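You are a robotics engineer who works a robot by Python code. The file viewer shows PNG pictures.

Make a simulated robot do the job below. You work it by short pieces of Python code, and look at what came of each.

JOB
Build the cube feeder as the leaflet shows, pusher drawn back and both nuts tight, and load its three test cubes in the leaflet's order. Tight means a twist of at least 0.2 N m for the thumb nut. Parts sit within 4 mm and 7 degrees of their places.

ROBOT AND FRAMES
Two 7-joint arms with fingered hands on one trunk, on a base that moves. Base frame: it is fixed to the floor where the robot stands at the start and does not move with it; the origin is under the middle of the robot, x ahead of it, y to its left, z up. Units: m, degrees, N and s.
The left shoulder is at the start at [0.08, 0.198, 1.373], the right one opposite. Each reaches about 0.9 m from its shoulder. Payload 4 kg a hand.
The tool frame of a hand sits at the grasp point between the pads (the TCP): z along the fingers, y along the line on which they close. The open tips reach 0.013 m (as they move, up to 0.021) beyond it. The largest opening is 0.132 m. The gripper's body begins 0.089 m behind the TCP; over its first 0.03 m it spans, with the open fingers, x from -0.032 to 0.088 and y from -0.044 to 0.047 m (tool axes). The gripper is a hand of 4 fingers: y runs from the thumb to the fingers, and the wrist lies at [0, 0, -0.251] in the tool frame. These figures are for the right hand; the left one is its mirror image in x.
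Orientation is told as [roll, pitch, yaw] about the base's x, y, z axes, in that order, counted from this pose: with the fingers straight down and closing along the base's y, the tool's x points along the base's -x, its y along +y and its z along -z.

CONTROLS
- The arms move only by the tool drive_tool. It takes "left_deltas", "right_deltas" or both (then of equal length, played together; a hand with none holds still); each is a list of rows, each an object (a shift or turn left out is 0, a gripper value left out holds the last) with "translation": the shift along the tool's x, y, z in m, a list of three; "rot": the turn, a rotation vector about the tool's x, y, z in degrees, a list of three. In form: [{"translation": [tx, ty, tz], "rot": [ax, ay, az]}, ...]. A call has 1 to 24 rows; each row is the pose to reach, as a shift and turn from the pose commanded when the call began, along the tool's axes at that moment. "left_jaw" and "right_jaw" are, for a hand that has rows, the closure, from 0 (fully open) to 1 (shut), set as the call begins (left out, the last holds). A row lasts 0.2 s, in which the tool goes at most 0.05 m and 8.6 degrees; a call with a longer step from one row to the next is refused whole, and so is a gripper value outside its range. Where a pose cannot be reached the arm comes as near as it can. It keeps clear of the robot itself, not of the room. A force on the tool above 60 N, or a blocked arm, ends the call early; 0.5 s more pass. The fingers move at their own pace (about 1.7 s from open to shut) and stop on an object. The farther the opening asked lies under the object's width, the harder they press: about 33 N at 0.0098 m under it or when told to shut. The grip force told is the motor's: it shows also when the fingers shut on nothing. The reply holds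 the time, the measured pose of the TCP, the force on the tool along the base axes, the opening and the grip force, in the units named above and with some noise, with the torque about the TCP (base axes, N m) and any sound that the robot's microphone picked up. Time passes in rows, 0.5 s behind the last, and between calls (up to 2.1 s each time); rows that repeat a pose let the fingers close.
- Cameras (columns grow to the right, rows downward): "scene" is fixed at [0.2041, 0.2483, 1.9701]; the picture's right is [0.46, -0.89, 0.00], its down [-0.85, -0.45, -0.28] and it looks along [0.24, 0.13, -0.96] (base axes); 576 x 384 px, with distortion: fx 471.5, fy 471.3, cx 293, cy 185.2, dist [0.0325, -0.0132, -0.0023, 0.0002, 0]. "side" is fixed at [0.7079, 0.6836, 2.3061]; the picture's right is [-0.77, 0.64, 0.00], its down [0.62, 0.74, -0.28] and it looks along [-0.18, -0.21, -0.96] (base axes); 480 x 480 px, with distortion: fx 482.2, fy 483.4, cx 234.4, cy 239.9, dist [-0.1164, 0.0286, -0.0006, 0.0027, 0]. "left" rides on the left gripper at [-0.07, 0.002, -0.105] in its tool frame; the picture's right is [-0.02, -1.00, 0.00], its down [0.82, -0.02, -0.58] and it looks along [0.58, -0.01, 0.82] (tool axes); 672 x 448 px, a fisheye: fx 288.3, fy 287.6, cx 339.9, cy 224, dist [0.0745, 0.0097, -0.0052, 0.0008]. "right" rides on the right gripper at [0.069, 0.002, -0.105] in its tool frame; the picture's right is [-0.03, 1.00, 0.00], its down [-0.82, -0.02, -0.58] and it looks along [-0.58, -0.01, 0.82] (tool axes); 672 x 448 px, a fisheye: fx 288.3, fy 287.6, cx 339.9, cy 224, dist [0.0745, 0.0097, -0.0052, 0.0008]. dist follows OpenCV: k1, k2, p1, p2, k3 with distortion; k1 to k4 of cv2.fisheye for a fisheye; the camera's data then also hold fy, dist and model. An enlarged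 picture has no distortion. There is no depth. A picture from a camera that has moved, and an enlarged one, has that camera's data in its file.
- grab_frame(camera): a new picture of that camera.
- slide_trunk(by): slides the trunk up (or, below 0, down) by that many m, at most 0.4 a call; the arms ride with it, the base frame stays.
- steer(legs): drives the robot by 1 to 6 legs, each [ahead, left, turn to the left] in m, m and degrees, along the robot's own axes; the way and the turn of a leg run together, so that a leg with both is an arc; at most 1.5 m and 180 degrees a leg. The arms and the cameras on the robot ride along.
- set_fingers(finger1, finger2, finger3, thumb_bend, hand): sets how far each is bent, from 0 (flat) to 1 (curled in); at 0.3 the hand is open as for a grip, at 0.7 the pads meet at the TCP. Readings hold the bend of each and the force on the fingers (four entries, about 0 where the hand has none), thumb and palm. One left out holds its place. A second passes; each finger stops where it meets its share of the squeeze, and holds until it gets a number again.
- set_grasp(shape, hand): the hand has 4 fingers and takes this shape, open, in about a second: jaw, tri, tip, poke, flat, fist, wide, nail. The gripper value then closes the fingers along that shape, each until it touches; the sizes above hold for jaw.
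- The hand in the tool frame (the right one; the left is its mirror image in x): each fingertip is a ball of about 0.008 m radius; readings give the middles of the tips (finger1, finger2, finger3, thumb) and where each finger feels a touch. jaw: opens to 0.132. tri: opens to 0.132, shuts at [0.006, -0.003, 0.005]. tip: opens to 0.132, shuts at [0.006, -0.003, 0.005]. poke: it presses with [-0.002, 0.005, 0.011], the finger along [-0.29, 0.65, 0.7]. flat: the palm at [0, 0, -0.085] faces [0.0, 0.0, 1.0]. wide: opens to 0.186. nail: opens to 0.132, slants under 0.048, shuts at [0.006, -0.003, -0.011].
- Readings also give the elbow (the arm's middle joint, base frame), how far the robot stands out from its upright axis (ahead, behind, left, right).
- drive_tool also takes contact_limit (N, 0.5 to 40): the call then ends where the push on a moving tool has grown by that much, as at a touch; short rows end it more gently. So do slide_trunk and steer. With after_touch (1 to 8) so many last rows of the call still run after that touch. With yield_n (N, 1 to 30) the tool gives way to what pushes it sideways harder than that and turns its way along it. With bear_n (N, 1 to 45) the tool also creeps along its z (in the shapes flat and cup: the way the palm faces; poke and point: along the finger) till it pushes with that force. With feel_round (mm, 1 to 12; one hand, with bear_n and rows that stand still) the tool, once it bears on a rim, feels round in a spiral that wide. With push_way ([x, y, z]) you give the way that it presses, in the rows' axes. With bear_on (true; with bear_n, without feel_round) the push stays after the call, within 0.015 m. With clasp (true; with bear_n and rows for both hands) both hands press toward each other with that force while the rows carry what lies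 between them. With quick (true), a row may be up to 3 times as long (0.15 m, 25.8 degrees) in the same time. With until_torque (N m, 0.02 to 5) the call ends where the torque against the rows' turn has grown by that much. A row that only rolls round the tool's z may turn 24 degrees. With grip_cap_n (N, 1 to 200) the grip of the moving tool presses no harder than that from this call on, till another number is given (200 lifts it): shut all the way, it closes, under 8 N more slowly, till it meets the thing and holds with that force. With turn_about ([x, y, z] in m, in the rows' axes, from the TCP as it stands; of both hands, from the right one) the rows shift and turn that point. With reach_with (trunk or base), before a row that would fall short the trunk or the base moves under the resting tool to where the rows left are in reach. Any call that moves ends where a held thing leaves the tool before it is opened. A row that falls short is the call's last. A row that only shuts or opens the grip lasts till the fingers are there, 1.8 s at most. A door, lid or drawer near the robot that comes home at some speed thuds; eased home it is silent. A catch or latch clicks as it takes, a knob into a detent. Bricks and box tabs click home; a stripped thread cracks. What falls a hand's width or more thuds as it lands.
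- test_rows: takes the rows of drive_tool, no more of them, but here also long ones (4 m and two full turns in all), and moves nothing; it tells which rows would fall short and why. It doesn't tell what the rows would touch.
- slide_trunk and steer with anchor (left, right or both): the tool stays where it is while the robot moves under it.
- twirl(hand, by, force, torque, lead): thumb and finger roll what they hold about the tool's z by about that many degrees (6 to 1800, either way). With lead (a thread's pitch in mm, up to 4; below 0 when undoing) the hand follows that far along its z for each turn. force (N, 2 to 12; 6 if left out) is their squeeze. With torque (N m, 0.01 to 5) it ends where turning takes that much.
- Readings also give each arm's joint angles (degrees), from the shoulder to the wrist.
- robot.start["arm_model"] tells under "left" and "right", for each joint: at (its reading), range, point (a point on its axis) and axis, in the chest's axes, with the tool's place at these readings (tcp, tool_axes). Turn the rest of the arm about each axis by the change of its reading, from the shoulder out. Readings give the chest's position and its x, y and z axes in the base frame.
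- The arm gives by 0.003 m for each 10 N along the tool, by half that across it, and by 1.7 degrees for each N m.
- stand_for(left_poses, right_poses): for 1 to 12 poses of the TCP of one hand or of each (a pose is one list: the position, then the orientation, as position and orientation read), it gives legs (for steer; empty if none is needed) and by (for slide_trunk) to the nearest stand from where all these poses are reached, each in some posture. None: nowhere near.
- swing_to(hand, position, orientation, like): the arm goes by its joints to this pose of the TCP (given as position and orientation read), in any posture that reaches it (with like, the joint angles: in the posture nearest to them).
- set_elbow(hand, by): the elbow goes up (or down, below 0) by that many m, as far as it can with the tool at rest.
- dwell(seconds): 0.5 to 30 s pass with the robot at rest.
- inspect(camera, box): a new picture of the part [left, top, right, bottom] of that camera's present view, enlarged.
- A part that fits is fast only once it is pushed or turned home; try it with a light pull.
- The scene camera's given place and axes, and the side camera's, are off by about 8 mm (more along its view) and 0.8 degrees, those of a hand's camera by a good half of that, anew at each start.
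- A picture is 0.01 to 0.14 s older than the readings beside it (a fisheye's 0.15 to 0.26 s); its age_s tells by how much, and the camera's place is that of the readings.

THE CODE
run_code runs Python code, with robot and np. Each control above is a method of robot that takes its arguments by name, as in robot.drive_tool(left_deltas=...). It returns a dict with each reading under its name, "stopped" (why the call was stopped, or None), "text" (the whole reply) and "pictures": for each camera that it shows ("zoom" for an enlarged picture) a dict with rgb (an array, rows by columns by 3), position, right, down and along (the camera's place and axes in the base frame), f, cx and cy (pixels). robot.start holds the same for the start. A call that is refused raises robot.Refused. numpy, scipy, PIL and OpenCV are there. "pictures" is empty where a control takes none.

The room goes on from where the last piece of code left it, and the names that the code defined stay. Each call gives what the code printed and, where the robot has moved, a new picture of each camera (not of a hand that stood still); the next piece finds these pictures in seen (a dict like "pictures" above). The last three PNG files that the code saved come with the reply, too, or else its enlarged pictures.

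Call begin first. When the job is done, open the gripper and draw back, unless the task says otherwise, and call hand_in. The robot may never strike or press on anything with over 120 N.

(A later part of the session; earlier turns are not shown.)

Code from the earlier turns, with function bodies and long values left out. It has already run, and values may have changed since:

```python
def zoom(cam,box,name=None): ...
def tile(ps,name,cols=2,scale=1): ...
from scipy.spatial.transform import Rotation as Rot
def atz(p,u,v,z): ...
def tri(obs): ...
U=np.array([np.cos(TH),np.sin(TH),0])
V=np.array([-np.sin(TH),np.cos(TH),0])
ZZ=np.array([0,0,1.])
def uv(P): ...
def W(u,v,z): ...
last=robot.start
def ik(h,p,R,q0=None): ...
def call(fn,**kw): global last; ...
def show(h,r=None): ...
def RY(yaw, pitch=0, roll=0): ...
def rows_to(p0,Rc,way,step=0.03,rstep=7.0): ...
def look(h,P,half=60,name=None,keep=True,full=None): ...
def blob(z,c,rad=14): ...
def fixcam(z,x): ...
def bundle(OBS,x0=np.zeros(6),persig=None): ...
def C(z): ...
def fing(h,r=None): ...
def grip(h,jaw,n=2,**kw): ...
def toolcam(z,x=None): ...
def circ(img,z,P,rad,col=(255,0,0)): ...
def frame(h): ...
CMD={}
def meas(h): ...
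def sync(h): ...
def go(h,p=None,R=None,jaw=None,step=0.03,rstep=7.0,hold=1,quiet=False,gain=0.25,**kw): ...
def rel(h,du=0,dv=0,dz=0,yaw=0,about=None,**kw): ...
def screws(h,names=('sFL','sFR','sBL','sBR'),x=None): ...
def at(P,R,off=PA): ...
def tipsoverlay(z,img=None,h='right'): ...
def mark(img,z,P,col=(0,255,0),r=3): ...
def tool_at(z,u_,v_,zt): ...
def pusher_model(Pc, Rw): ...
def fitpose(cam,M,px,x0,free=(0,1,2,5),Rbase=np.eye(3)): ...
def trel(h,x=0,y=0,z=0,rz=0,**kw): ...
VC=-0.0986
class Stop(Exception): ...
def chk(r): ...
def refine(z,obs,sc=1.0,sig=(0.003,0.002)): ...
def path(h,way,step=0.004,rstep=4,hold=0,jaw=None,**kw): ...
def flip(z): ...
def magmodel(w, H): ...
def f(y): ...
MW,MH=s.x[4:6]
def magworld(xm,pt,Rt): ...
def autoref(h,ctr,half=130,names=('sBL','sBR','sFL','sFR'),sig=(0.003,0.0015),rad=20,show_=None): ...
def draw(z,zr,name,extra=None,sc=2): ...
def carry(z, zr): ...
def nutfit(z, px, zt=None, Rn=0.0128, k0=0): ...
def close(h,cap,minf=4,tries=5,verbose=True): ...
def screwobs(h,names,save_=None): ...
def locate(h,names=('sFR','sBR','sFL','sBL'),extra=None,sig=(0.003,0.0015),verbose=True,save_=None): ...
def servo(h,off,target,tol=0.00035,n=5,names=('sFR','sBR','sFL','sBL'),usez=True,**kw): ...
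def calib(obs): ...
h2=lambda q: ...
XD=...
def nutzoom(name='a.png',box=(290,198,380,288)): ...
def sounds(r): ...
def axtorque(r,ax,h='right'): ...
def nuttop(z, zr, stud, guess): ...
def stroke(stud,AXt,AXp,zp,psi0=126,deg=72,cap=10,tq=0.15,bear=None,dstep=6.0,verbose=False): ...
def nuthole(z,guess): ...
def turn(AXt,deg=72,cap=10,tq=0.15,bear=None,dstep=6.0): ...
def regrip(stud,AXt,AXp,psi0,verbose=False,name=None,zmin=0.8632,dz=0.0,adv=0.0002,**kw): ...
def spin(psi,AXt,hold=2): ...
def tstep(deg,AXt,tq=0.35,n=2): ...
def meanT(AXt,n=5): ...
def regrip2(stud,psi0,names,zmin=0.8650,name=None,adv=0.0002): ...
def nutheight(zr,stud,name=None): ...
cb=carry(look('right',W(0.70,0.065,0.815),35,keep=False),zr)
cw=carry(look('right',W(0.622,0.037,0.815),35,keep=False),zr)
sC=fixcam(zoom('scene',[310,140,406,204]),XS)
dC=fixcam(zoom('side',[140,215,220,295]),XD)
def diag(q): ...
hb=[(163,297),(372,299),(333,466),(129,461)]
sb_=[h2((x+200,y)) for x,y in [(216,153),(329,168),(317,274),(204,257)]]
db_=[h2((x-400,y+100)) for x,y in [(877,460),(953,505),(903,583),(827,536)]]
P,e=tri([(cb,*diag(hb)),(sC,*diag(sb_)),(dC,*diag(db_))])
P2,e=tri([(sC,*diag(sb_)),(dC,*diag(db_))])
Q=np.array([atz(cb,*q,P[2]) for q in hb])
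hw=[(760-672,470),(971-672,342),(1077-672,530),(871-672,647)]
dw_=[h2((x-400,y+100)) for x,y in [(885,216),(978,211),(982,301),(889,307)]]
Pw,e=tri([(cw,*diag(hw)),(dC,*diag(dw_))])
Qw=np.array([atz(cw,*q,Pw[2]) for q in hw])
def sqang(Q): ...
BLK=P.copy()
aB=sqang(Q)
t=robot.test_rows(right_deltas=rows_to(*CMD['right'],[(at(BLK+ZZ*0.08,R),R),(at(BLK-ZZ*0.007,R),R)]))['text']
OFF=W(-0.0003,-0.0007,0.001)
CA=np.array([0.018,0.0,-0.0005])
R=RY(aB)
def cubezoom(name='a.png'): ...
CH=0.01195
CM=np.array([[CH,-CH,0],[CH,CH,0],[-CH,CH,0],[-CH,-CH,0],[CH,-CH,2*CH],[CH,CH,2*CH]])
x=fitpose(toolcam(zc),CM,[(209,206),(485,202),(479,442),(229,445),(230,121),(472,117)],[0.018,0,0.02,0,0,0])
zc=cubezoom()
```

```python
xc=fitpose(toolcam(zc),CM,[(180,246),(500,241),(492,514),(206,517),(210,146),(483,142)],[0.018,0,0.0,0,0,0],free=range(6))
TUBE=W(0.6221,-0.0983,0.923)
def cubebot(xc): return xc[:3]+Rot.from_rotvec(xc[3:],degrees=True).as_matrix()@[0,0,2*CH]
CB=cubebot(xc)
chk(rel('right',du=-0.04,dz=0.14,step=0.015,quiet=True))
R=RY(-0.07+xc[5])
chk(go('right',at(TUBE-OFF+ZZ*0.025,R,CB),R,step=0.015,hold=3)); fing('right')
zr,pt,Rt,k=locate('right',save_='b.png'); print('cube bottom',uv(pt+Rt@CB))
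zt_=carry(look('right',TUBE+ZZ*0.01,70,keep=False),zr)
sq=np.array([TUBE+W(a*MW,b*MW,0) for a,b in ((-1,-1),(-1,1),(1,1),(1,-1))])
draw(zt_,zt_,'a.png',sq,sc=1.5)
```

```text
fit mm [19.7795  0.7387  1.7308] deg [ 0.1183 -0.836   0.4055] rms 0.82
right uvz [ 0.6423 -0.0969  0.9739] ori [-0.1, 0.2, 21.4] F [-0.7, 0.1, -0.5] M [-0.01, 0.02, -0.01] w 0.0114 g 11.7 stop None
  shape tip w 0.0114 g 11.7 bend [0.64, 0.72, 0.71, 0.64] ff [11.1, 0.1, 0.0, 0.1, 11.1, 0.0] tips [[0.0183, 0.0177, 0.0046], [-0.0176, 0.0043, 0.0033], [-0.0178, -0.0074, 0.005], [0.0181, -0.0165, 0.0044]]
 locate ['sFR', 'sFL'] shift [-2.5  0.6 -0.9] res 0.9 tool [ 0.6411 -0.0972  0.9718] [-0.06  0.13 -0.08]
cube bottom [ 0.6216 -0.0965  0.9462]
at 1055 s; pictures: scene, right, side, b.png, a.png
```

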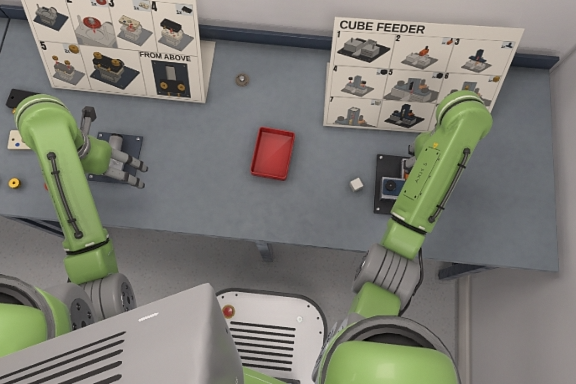

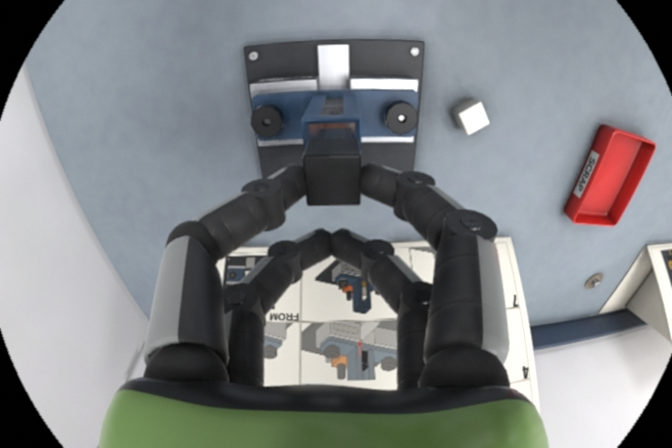

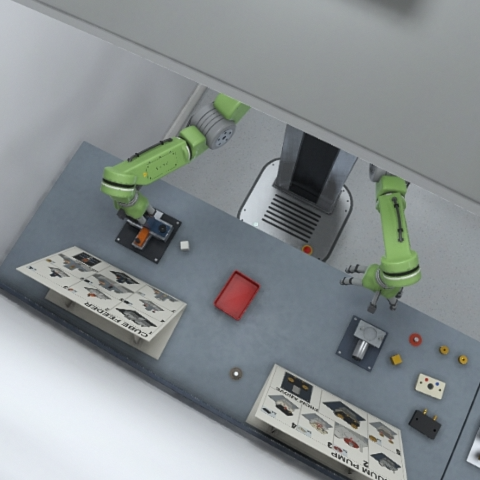

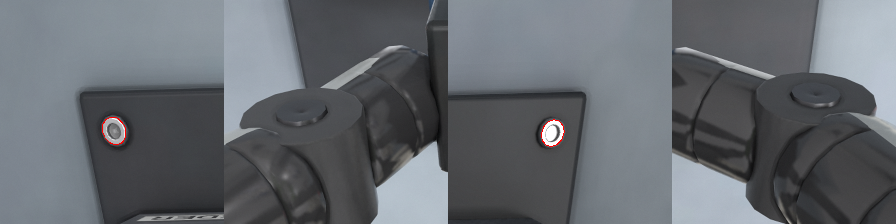

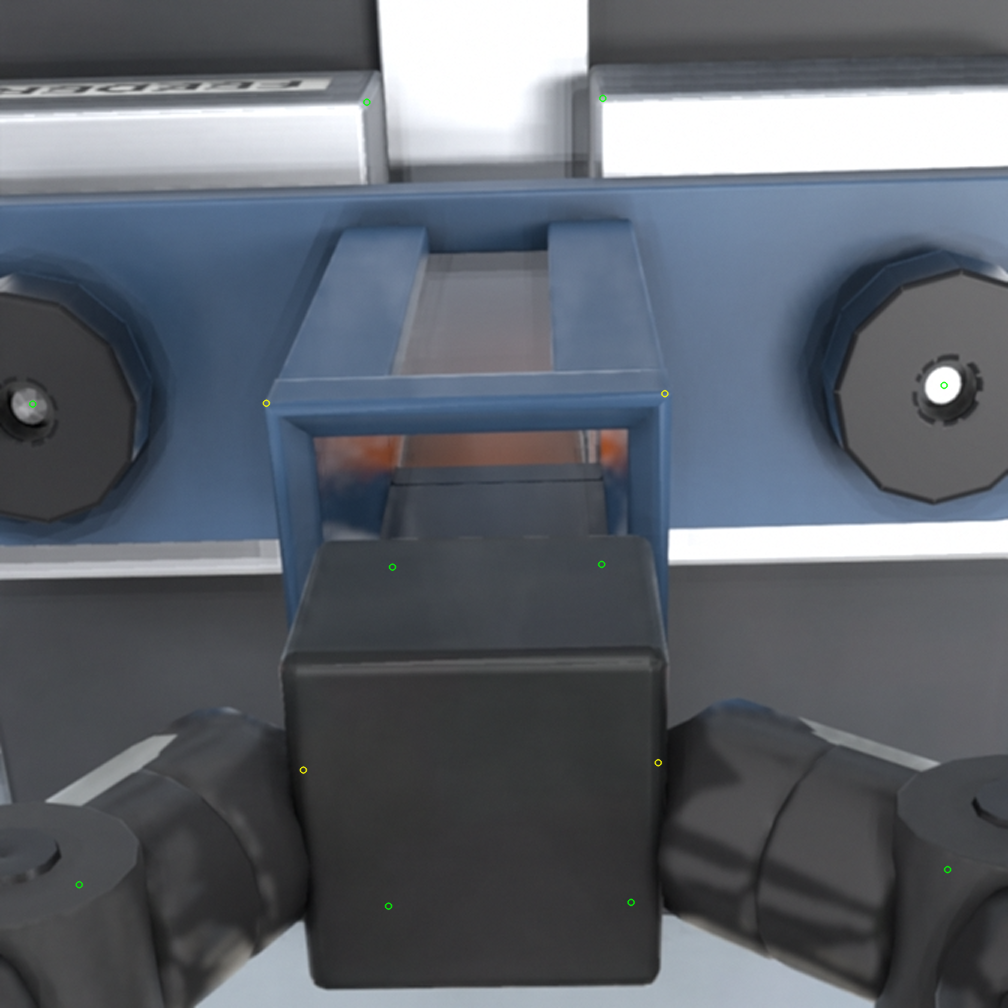

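```python
zr,pt,Rt,e=servo('right',CB,TUBE+ZZ*0.002,n=5,tol=0.0005,names=('sFR','sFL'))
r=rel('right',dz=-0.009,step=0.0015,hold=2,contact_limit=3); fing('right')
zr,pt,Rt,k=locate('right',('sFR','sFL')); print('cube bottom',uv(pt+Rt@CB),r.get('right_touch'))
zt_=carry(look('right',TUBE+ZZ*0.005,70,keep=False),zr); draw(zt_,zt_,'a.png',sq,sc=1.5)
```

```text
locate ['sFR', 'sFL'] shift [-2.5  0.6 -0.9] res 0.9 tool [ 0.6411 -0.0972  0.9718] [-0.06  0.13 -0.08]
   err mm [  0.53  -1.79 -21.23]
 locate ['sFR', 'sFL'] shift [-0.9  0.9 -0.9] res 0.4 tool [ 0.6413 -0.099   0.9519] [ 0.05 -0.15  0.4 ]
   err mm [ 0.14  0.15 -1.19]
 locate ['sFR', 'sFL'] shift [-0.4 -0.2  1.2] res 0.5 tool [ 0.6417 -0.099   0.9509] [ 0.04 -0.1   0.34]
   err mm [-0.16  0.11 -0.22]
right uvz [ 0.6437 -0.0995  0.9407] ori [0.0, -0.2, 21.7] F [-0.6, 1.4, 0.3] M [0.05, 0.03, -0.02] w 0.0132 g 12.3 stop None
  shape tip w 0.0132 g 12.3 bend [0.64, 0.72, 0.71, 0.64] ff [12.0, 0.0, 0.1, 0.0, 10.8, 0.0] tips [[0.0174, 0.0189, 0.0052], [-0.0176, 0.0043, 0.0033], [-0.0178, -0.0074, 0.005], [0.0179, -0.0167, 0.0051]]
 locate ['sFR', 'sFL'] shift [-1.2  0.4  0.5] res 0.5 tool [ 0.6422 -0.0998  0.9411] [ 0.08 -0.26  0.28]
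cube bottom [ 0.6229 -0.0992  0.9154] [[0.0182, 0.013, 0.0049], None, None, [0.0178, -0.0125, 0.005]]
at 1059 s; pictures: scene, right, side, a.png
```

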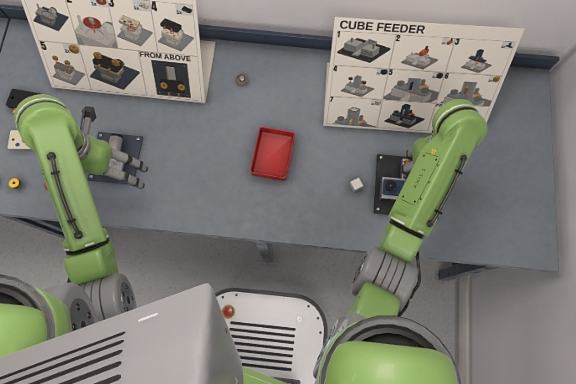

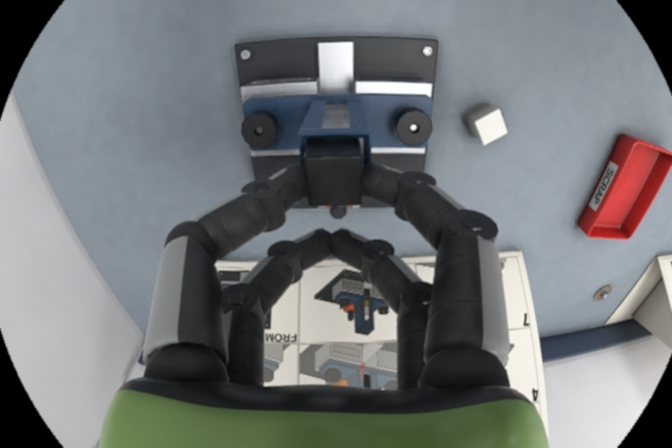

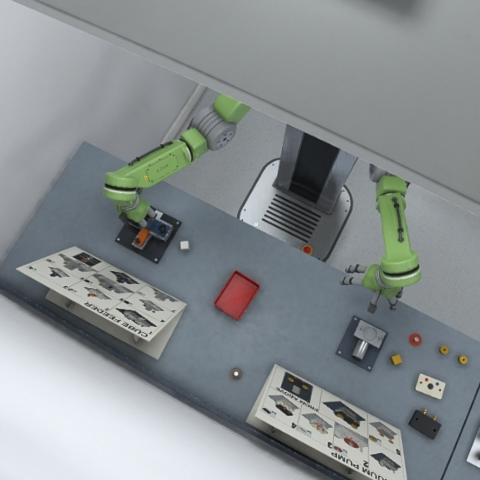

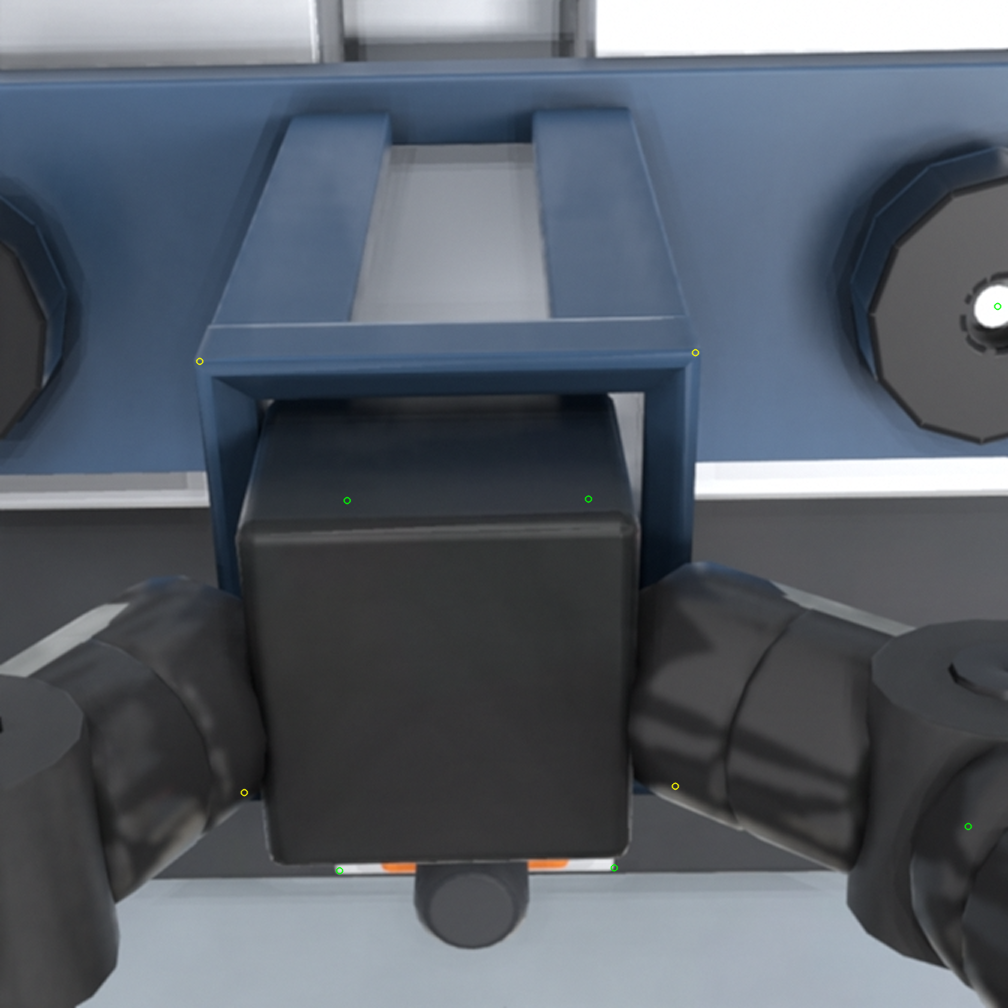

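```python
chk(rel('right',du=-0.0006,dv=0.0008,dz=-0.0003,hold=2))
r=call('drive_tool',right_deltas=[{}]*4,right_jaw=0.70); fing('right'); print(sounds(r),r['stopped'])
sync('right'); chk(rel('right',dz=0.015,step=0.008,quiet=True))
def frontview(name='a.png'):
    chk(go('right',W(0.52,VC,0.955),RY(0,-10),jaw=0.2,quiet=True))
    chk(go('right',W(0.52,VC,0.875),RY(0,-25),hold=3))
    zr,pt,Rt,k=locate('right',save_='c.png'); z=carry(look('right',W(0.61,VC,0.855),85,keep=False),zr); draw(z,z,name,sc=1.5); return z
fv=frontview()
```

```text
right uvz [ 0.6424 -0.0996  0.9393] ori [-0.1, -0.2, 21.8] F [0.4, -0.6, 1.4] M [-0.01, 0.03, -0.02] w 0.0134 g 11.9 stop None
  shape tip w 0.039 g 0.0 bend [0.58, 0.58, 0.58, 0.58] ff [0.0, 0.0, 0.1, 0.0, 0.0, 0.1] tips [[0.017, 0.0275, 0.0055], [-0.0184, 0.0272, 0.0058], [-0.018, -0.0282, 0.0051], [0.0174, -0.0276, 0.0054]]
[] None
  OFF by [0.6166 1.9006 2.7355] [-0.3284  0.3312 -0.0842]
right uvz [ 0.5216 -0.0978  0.8774] ori [0.1, -24.8, 21.3] F [0.2, -0.3, -0.2] M [0.03, 0.01, 0.03] w 0.105 g 0.1 stop None
 locate ['sFR', 'sFL'] shift [-0.2  1.1 -1. ] res 0.4 tool [ 0.5215 -0.0976  0.8765] [  0.07 -24.83  -0.09]
at 1066 s; pictures: scene, right, side, c.png, a.png
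```

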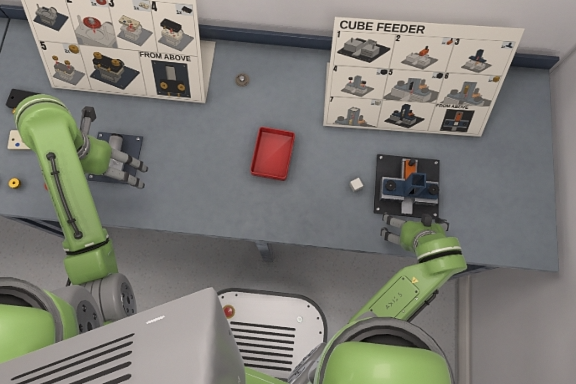

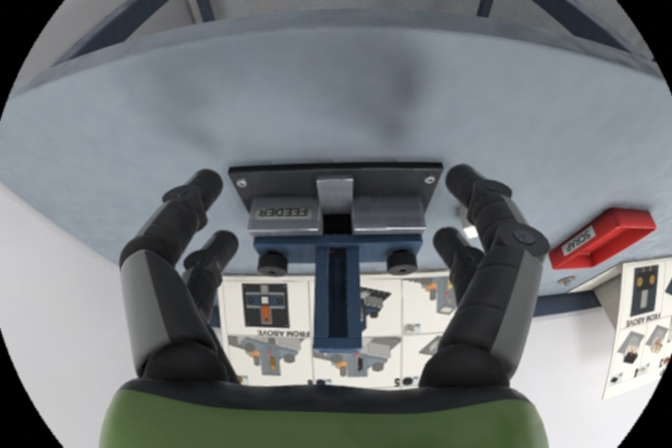

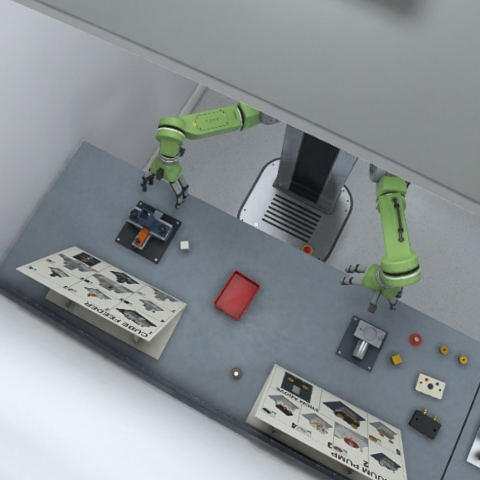

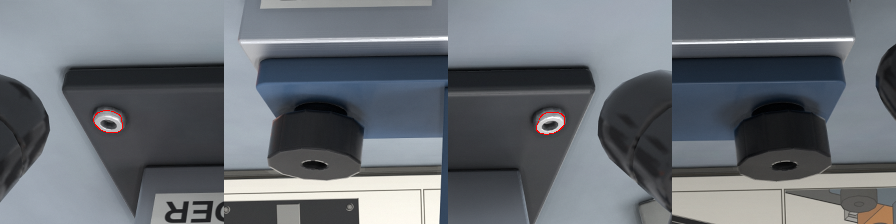

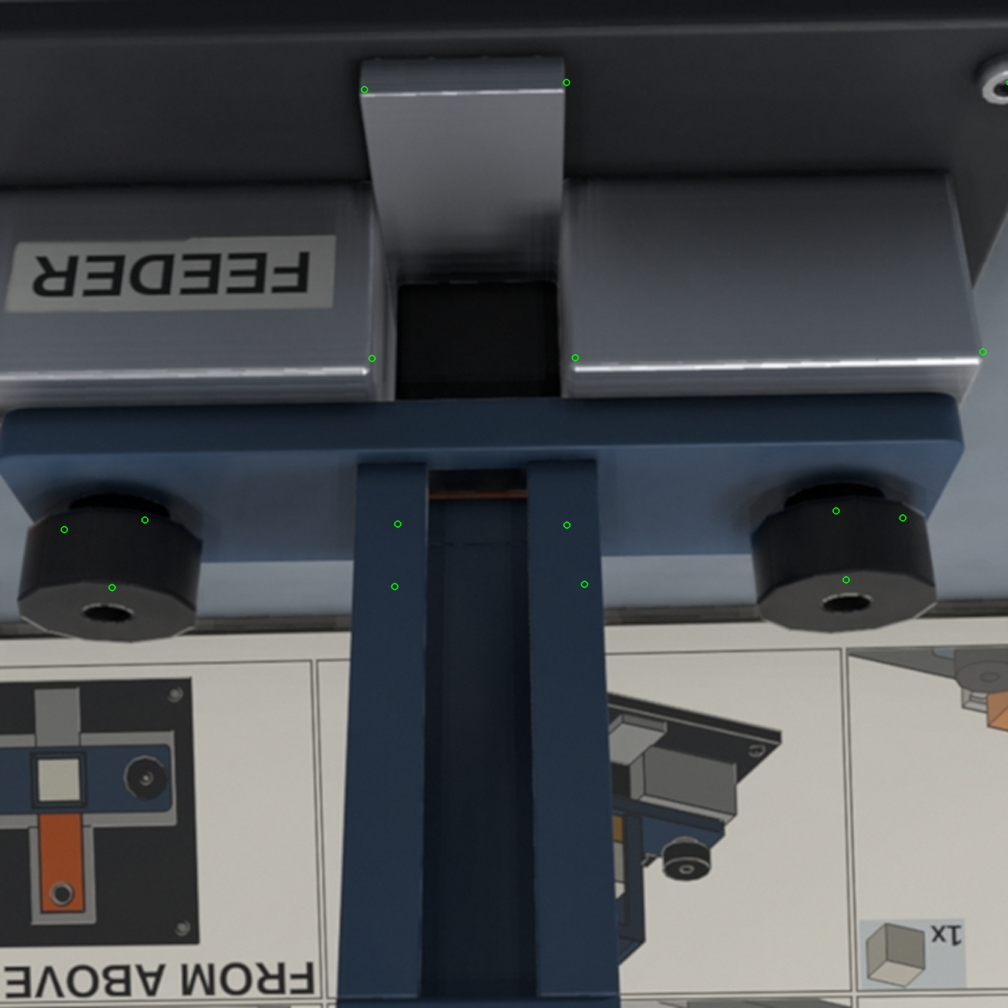

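```python
zr,pt,Rt=refine(fv,{'fR':(361,96),'fL':(565,89),'RbFI':(369,371),'LbFI':(574,369),'LbFO':(981,360)},1.5,sig=(0.004,0.003))
print([uv(atz(zr,x/1.5,y/1.5,0.8137)) for x,y in ((397,285),(557,281))],'expected front u',0.6221-CH)
chk(go('right',W(0.52,VC+0.05,0.98),RY(0),jaw=0.3,quiet=True))
chk(go('right',W(0.55,0.12,1.0),RY(0),quiet=True))
g=robot.grab_frame(camera='side')['pictures']['side']
print('yellow',uv(atz(fixcam(g,XD),396,359,0.82)),'left hand',uv(last['left_position']))
r=call('steer',legs=[[0,0.50,0]],contact_limit=20); print(r['stopped'],r['robot x, y, heading'],uv(r['robot x, y, heading'][:2]+[0]))
call('dwell',seconds=1.5); sync('right'); show('right'); show('left')
```

```text
refine [-2.9769  1.8544  6.5787] [0.0238 0.0601 0.1702] rms 1.04 tool [ 0.5219 -0.0973  0.8748] [  0.0145 -24.8142  -0.0631]
[array([ 0.6131, -0.11  ,  0.8137]), array([ 0.6128, -0.0859,  0.8137])] expected front u 0.61015
  OFF by [-1.855   1.4215  2.4713] [-0.0094  0.2012 -0.2083]
yellow [0.6373 0.7608 0.82  ] left hand [0.5351 0.5832 1.0271]
None [-0.146, 0.7657, 21.0] [0.1448 0.7659 0.    ]
right uvz [0.5482 0.6236 1.0027] ori [0.1, 0.2, 20.6] F [-0.6, -0.8, -1.1] M [-0.01, 0.01, -0.01] w 0.0909 g 0.0 stop None
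left uvz [0.5427 1.0846 1.0265] ori [-0.1, 0.1, 21.0] F [-0.8, 0.6, 0.0] M [0.02, 0.0, 0.01] w 0.1317 g 0.0 stop None
at 1081 s; pictures: scene, right, left, side
```

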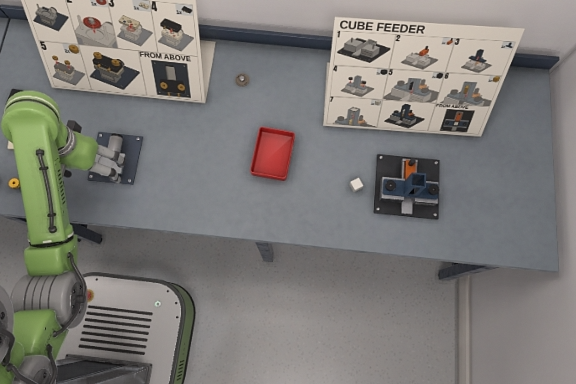

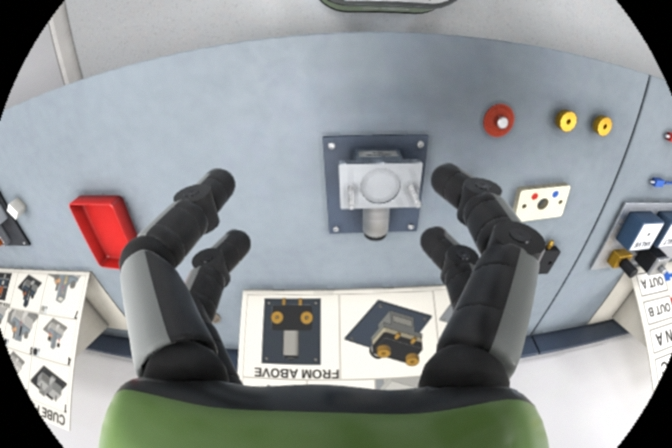

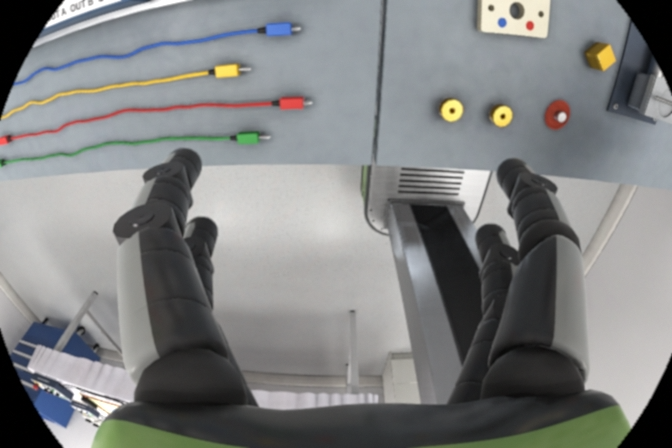

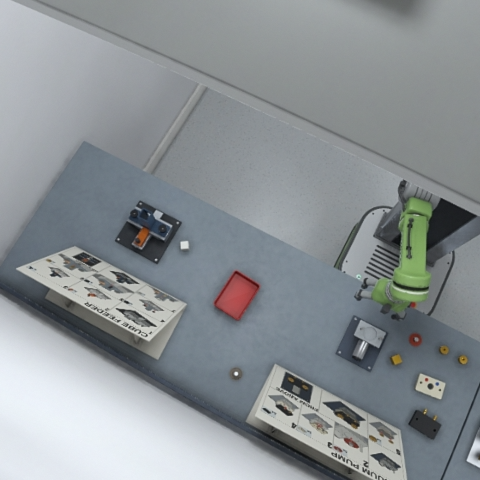

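```python
chk(go('right',W(0.62,0.765,0.96),RY(0),jaw=0.3,hold=3))
zy=look('right',W(0.637,0.761,0.82),100,'a.png',keep=False); zy2=look('right',W(0.637,0.761,0.82),35,'b.png',keep=False)
```

```text
right uvz [0.6198 0.7637 0.9606] ori [-0.2, 0.1, 21.5] F [0.0, -1.0, -0.1] M [-0.01, -0.01, 0.02] w 0.0909 g 0.1 stop None
at 1084 s; pictures: scene, right, side, a.png, b.png
```

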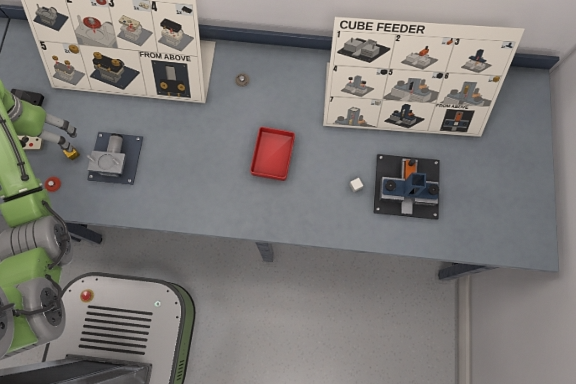

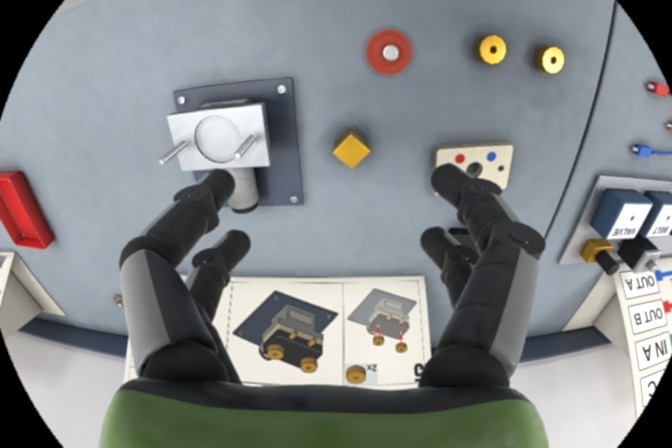

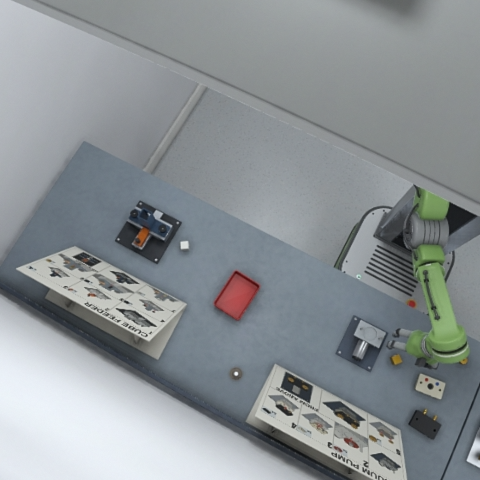

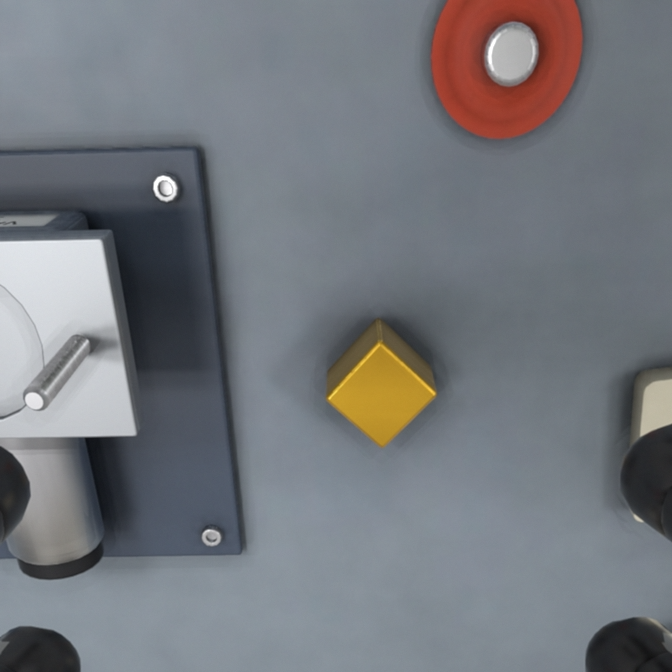

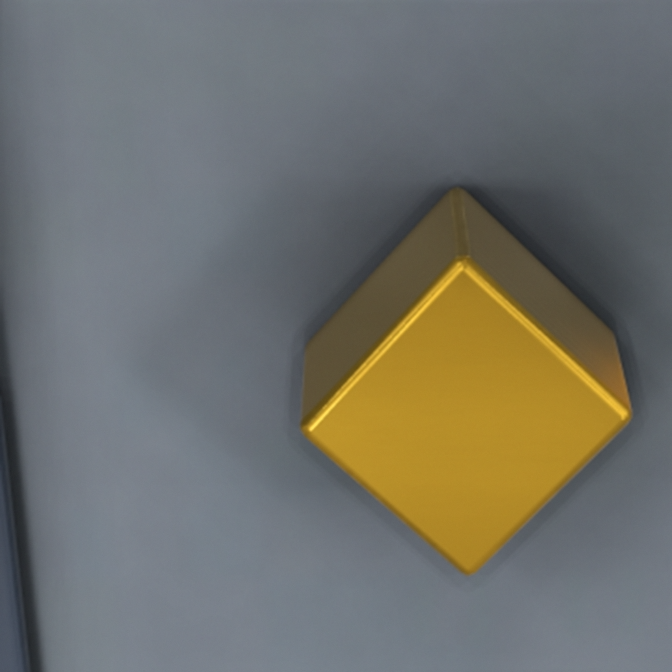

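```python
hy=[(462,254),(634,415),(469,578),(299,429)]
Qy=np.array([atz(C(zy2),*q,0.8247) for q in hy]); YEL=Qy.mean(0); aY=sqang(Qy)%90; print(uv(YEL),aY,[np.linalg.norm(Qy[i]-Qy[(i+1)%4]) for i in range(4)])
print('pump block corner',uv(atz(C(zy),137,435,0.85)),'stud',uv(atz(C(zy),82,345,0.85)),'valve plate',uv(atz(C(zy),638,380,0.815)))
R=RY(aY)
chk(go('right',at(YEL+ZZ*0.11,R,CA),R,jaw=0.66,quiet=True))
chk(go('right',at(YEL+ZZ*0.024,R,CA),R,step=0.01,hold=3,contact_limit=5))
zc=cubezoom(); fing('right')
```

```text
[0.6386 0.7765 0.8247] 46.27759902700993 [np.float64(0.023915198119327227), np.float64(0.023966133828681818), np.float64(0.0238749001863955), np.float64(0.02385538657750438)]
pump block corner [0.6386 0.7081 0.85  ] stud [0.6134 0.6979 0.85  ] valve plate [0.6388 0.8559 0.815 ]
right uvz [0.6514 0.7891 0.8463] ori [-0.1, 0.0, 67.6] F [-0.4, 0.0, 0.7] M [0.01, -0.02, 0.01] w 0.0453 g 0.1 stop None
  shape tip w 0.0453 g 0.1 bend [0.57, 0.57, 0.57, 0.56] ff [0.0, 0.0, 0.0, 0.0, 0.1, 0.0] tips [[0.0179, 0.0302, 0.0046], [-0.0172, 0.0288, 0.005], [-0.0184, -0.0304, 0.0054], [0.018, -0.0298, 0.0047]]
at 1090 s; pictures: scene, right, side, a.png
```

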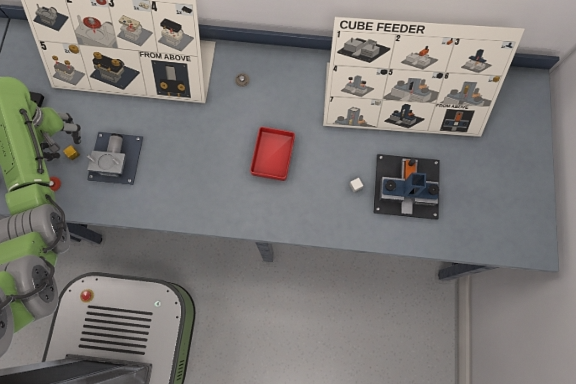

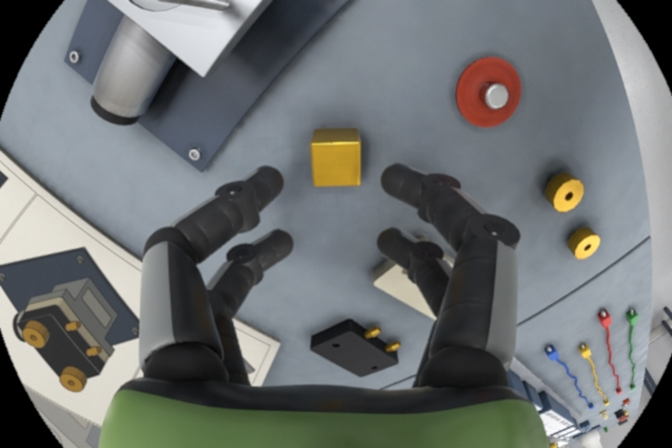

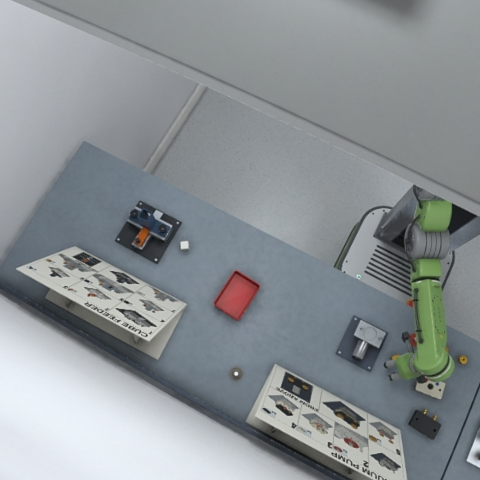

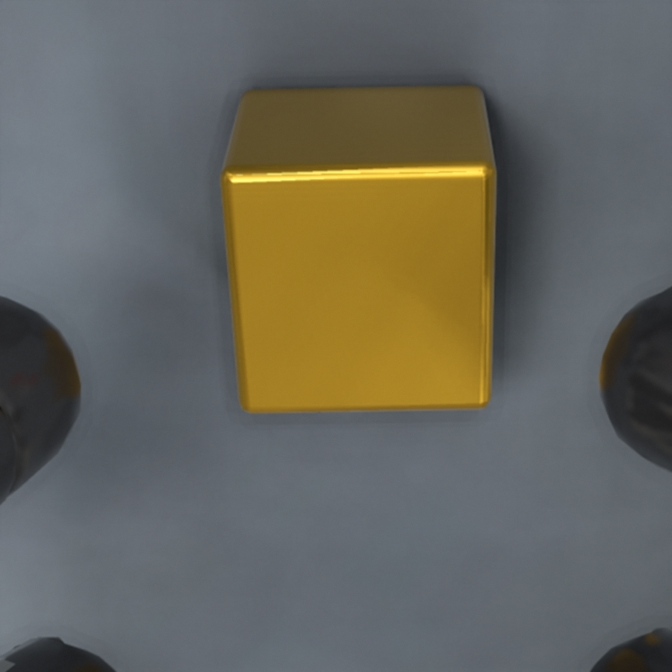

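```python
x=fitpose(toolcam(zc),CM,[(221,171),(497,166),(491,408),(241,412),(243,90),(484,85)],[0.018,0,0.02,0,0,0])
chk(trel('right',x[0]-CA[0],x[1]-0.0002,x[2]-CA[2]+0.0005,x[5],step=0.008,hold=3,contact_limit=5))
zc=cubezoom()
```

```text
fit mm [17.9414  1.8386 23.7231] deg [0.     0.     0.2074] rms 1.24
right uvz [0.6502 0.7916 0.8216] ori [-0.1, 0.0, 67.6] F [0.3, 0.2, -0.5] M [0.03, -0.01, -0.02] w 0.0453 g 0.0 stop None
at 1092 s; pictures: scene, right, side, a.png
```

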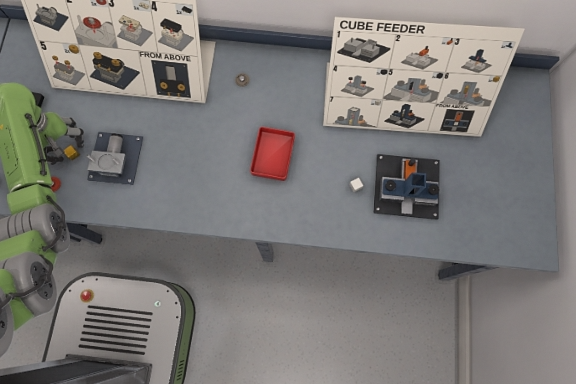

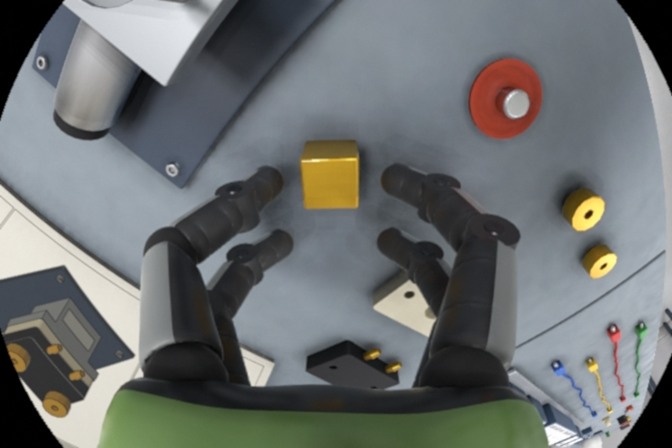

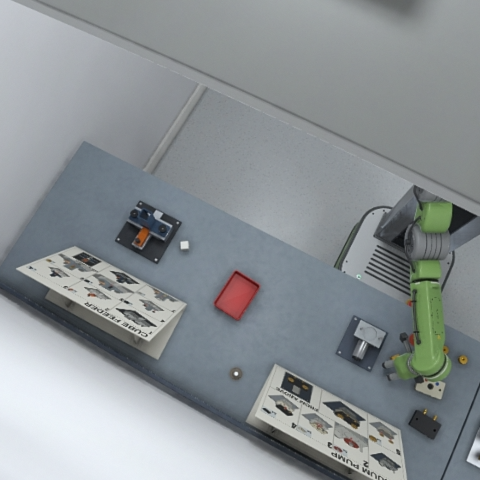

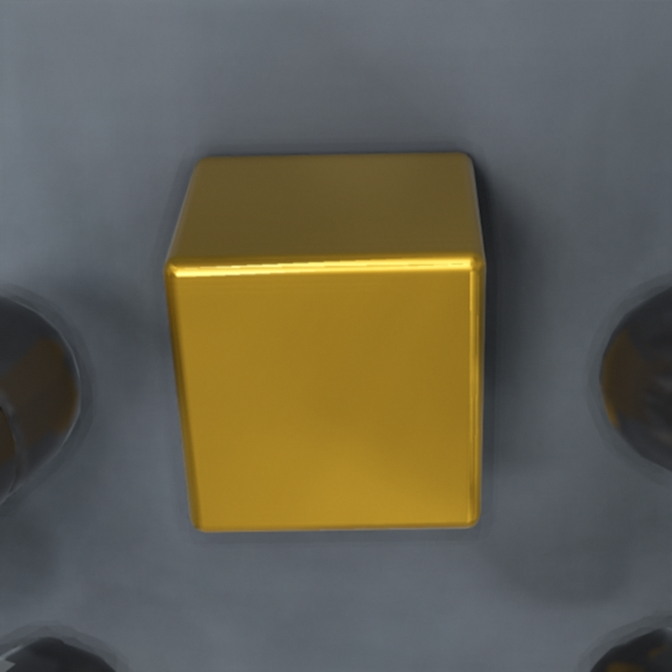

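```python
x=fitpose(toolcam(zc),CM,[(164,263),(487,257),(481,528),(194,532),(198,157),(471,152)],[0.018,0,0.0,0,0,0])
close('right',14)
chk(rel('right',dz=0.010,step=0.004,hold=4)); fing('right')
z_a=cubezoom(None); call('dwell',seconds=4); show('right'); zc=cubezoom(None); tile([z_a,zc],'a.png')
```

```text
fit mm [19.0212 -0.2914  0.53  ] deg [0.     0.     0.1413] rms 0.96
  shape tip w 0.0128 g 14.3 bend [0.65, 0.71, 0.71, 0.63] ff [11.3, 0.0, 0.0, 0.0, 11.6, 0.0] tips [[0.0179, 0.0171, 0.0037], [-0.0182, 0.0038, 0.0055], [-0.0187, -0.0057, 0.0044], [0.018, -0.0188, 0.0046]]
  touch [[0.0179, 0.0119, 0.0037], None, None, [0.0178, -0.0127, 0.0051]]
right uvz [0.651  0.7906 0.8331] ori [0.0, 0.0, 67.6] F [-0.3, 0.8, -1.2] M [0.03, 0.01, -0.02] w 0.012 g 14.1 stop None
  shape tip w 0.012 g 14.1 bend [0.65, 0.71, 0.71, 0.63] ff [12.0, 0.0, 0.1, 0.0, 12.0, 0.0] tips [[0.0182, 0.0169, 0.0049], [-0.0181, 0.004, 0.0058], [-0.0176, -0.0062, 0.0063], [0.0188, -0.018, 0.0046]]
right uvz [0.651  0.7906 0.833 ] ori [-0.1, 0.0, 67.6] F [1.0, 0.0, -1.1] M [0.02, 0.02, -0.01] w 0.012 g 14.5 stop None
at 1100 s; pictures: scene, right, side, a.png
```

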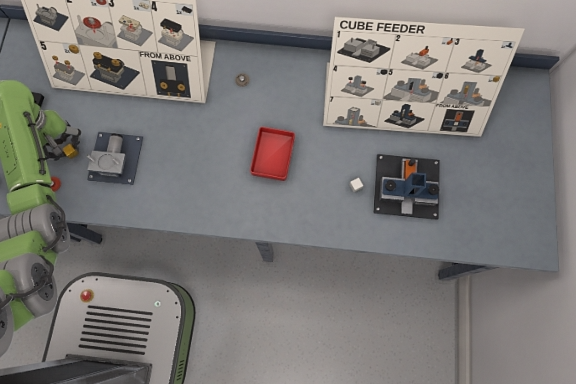

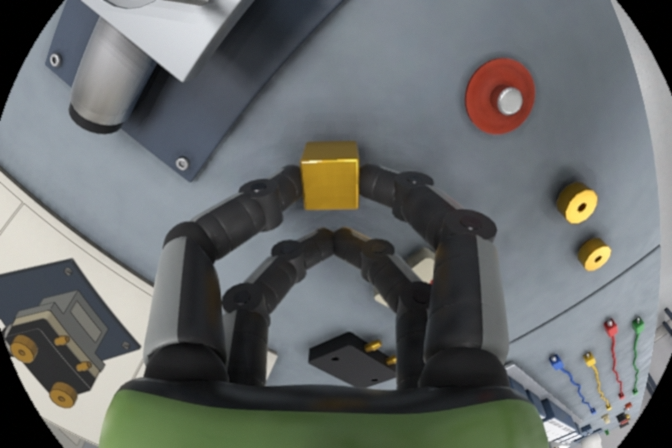

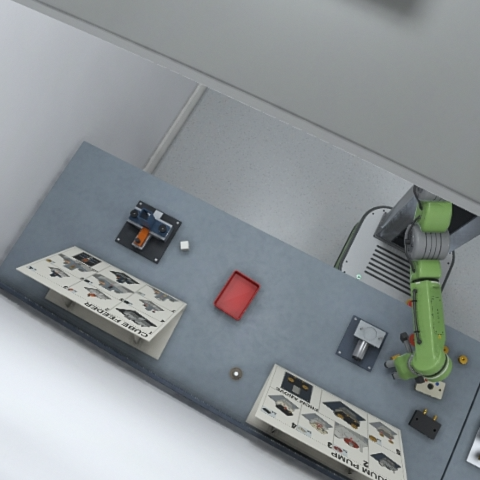

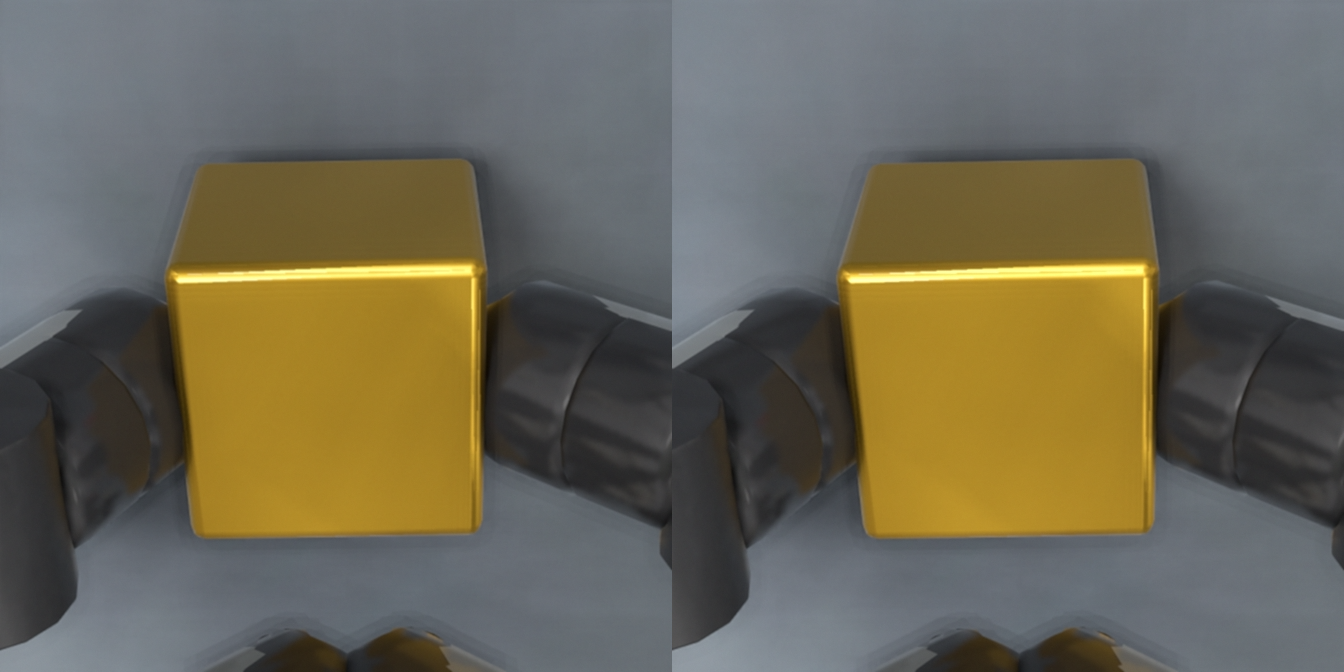

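```python
chk(rel('right',dz=0.145,step=0.015,quiet=True))
chk(go('right',W(0.60,0.62,0.98),RY(0),step=0.015,rstep=5,quiet=True))
r=call('steer',legs=[[0.004,-0.60,0.4]],contact_limit=20); print(r['stopped'],r['robot x, y, heading'],uv(r['robot x, y, heading'][:2]+[0]))
call('dwell',seconds=1.5); sync('right'); show('right'); fing('right')
R=RY(0); Pd=W(0.6221+0.0755,-0.0983-0.0053,0.975)
print(robot.test_rows(right_deltas=rows_to(*CMD['right'],[(Pd,R)]))['text'][:100])
chk(go('right',Pd,R,step=0.015,hold=3))
zr,pt,Rt,k=locate('right',save_='c.png')
zd=carry(look('right',W(0.6221,VC,0.86),50,keep=False),zr); print(uv(zd['position']))
im=np.clip((np.asarray(zd['rgb']).astype(float)/255)**0.55*255,0,255).astype('uint8'); tile([im],'a.png',1,1.5)
zc=cubezoom('b.png')
```

```text
None [0.0781, 0.2042, 21.5] [0.1475 0.1614 0.    ]
right uvz [0.6029 0.0189 0.9783] ori [0.0, 0.2, 22.2] F [0.9, 0.0, -1.7] M [0.02, -0.03, -0.01] w 0.0117 g 14.3 stop None
  shape tip w 0.0117 g 14.3 bend [0.65, 0.71, 0.71, 0.63] ff [12.1, 0.0, 0.1, 0.0, 12.1, 0.0] tips [[0.0182, 0.0169, 0.0049], [-0.0181, 0.004, 0.0058], [-0.0176, -0.0062, 0.0063], [0.0188, -0.018, 0.0046]]
every row is in reach
right fingertips at the last pose, as now bent (base frame): [[0.664, 0.168, 0
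right uvz [ 0.6974 -0.104   0.9748] ori [0.3, -0.2, 21.6] F [0.6, 0.5, -1.2] M [0.0, 0.01, 0.03] w 0.0117 g 14.1 stop None
 locate ['sBR', 'sBL'] shift [-3.  -0.8 -1.7] res 1.1 tool [ 0.6953 -0.1041  0.9746] [ 0.26 -0.27  0.27]
[ 0.6193 -0.0996  1.0824]
at 1122 s; pictures: scene, right, left, side, c.png, a.png, b.png
```

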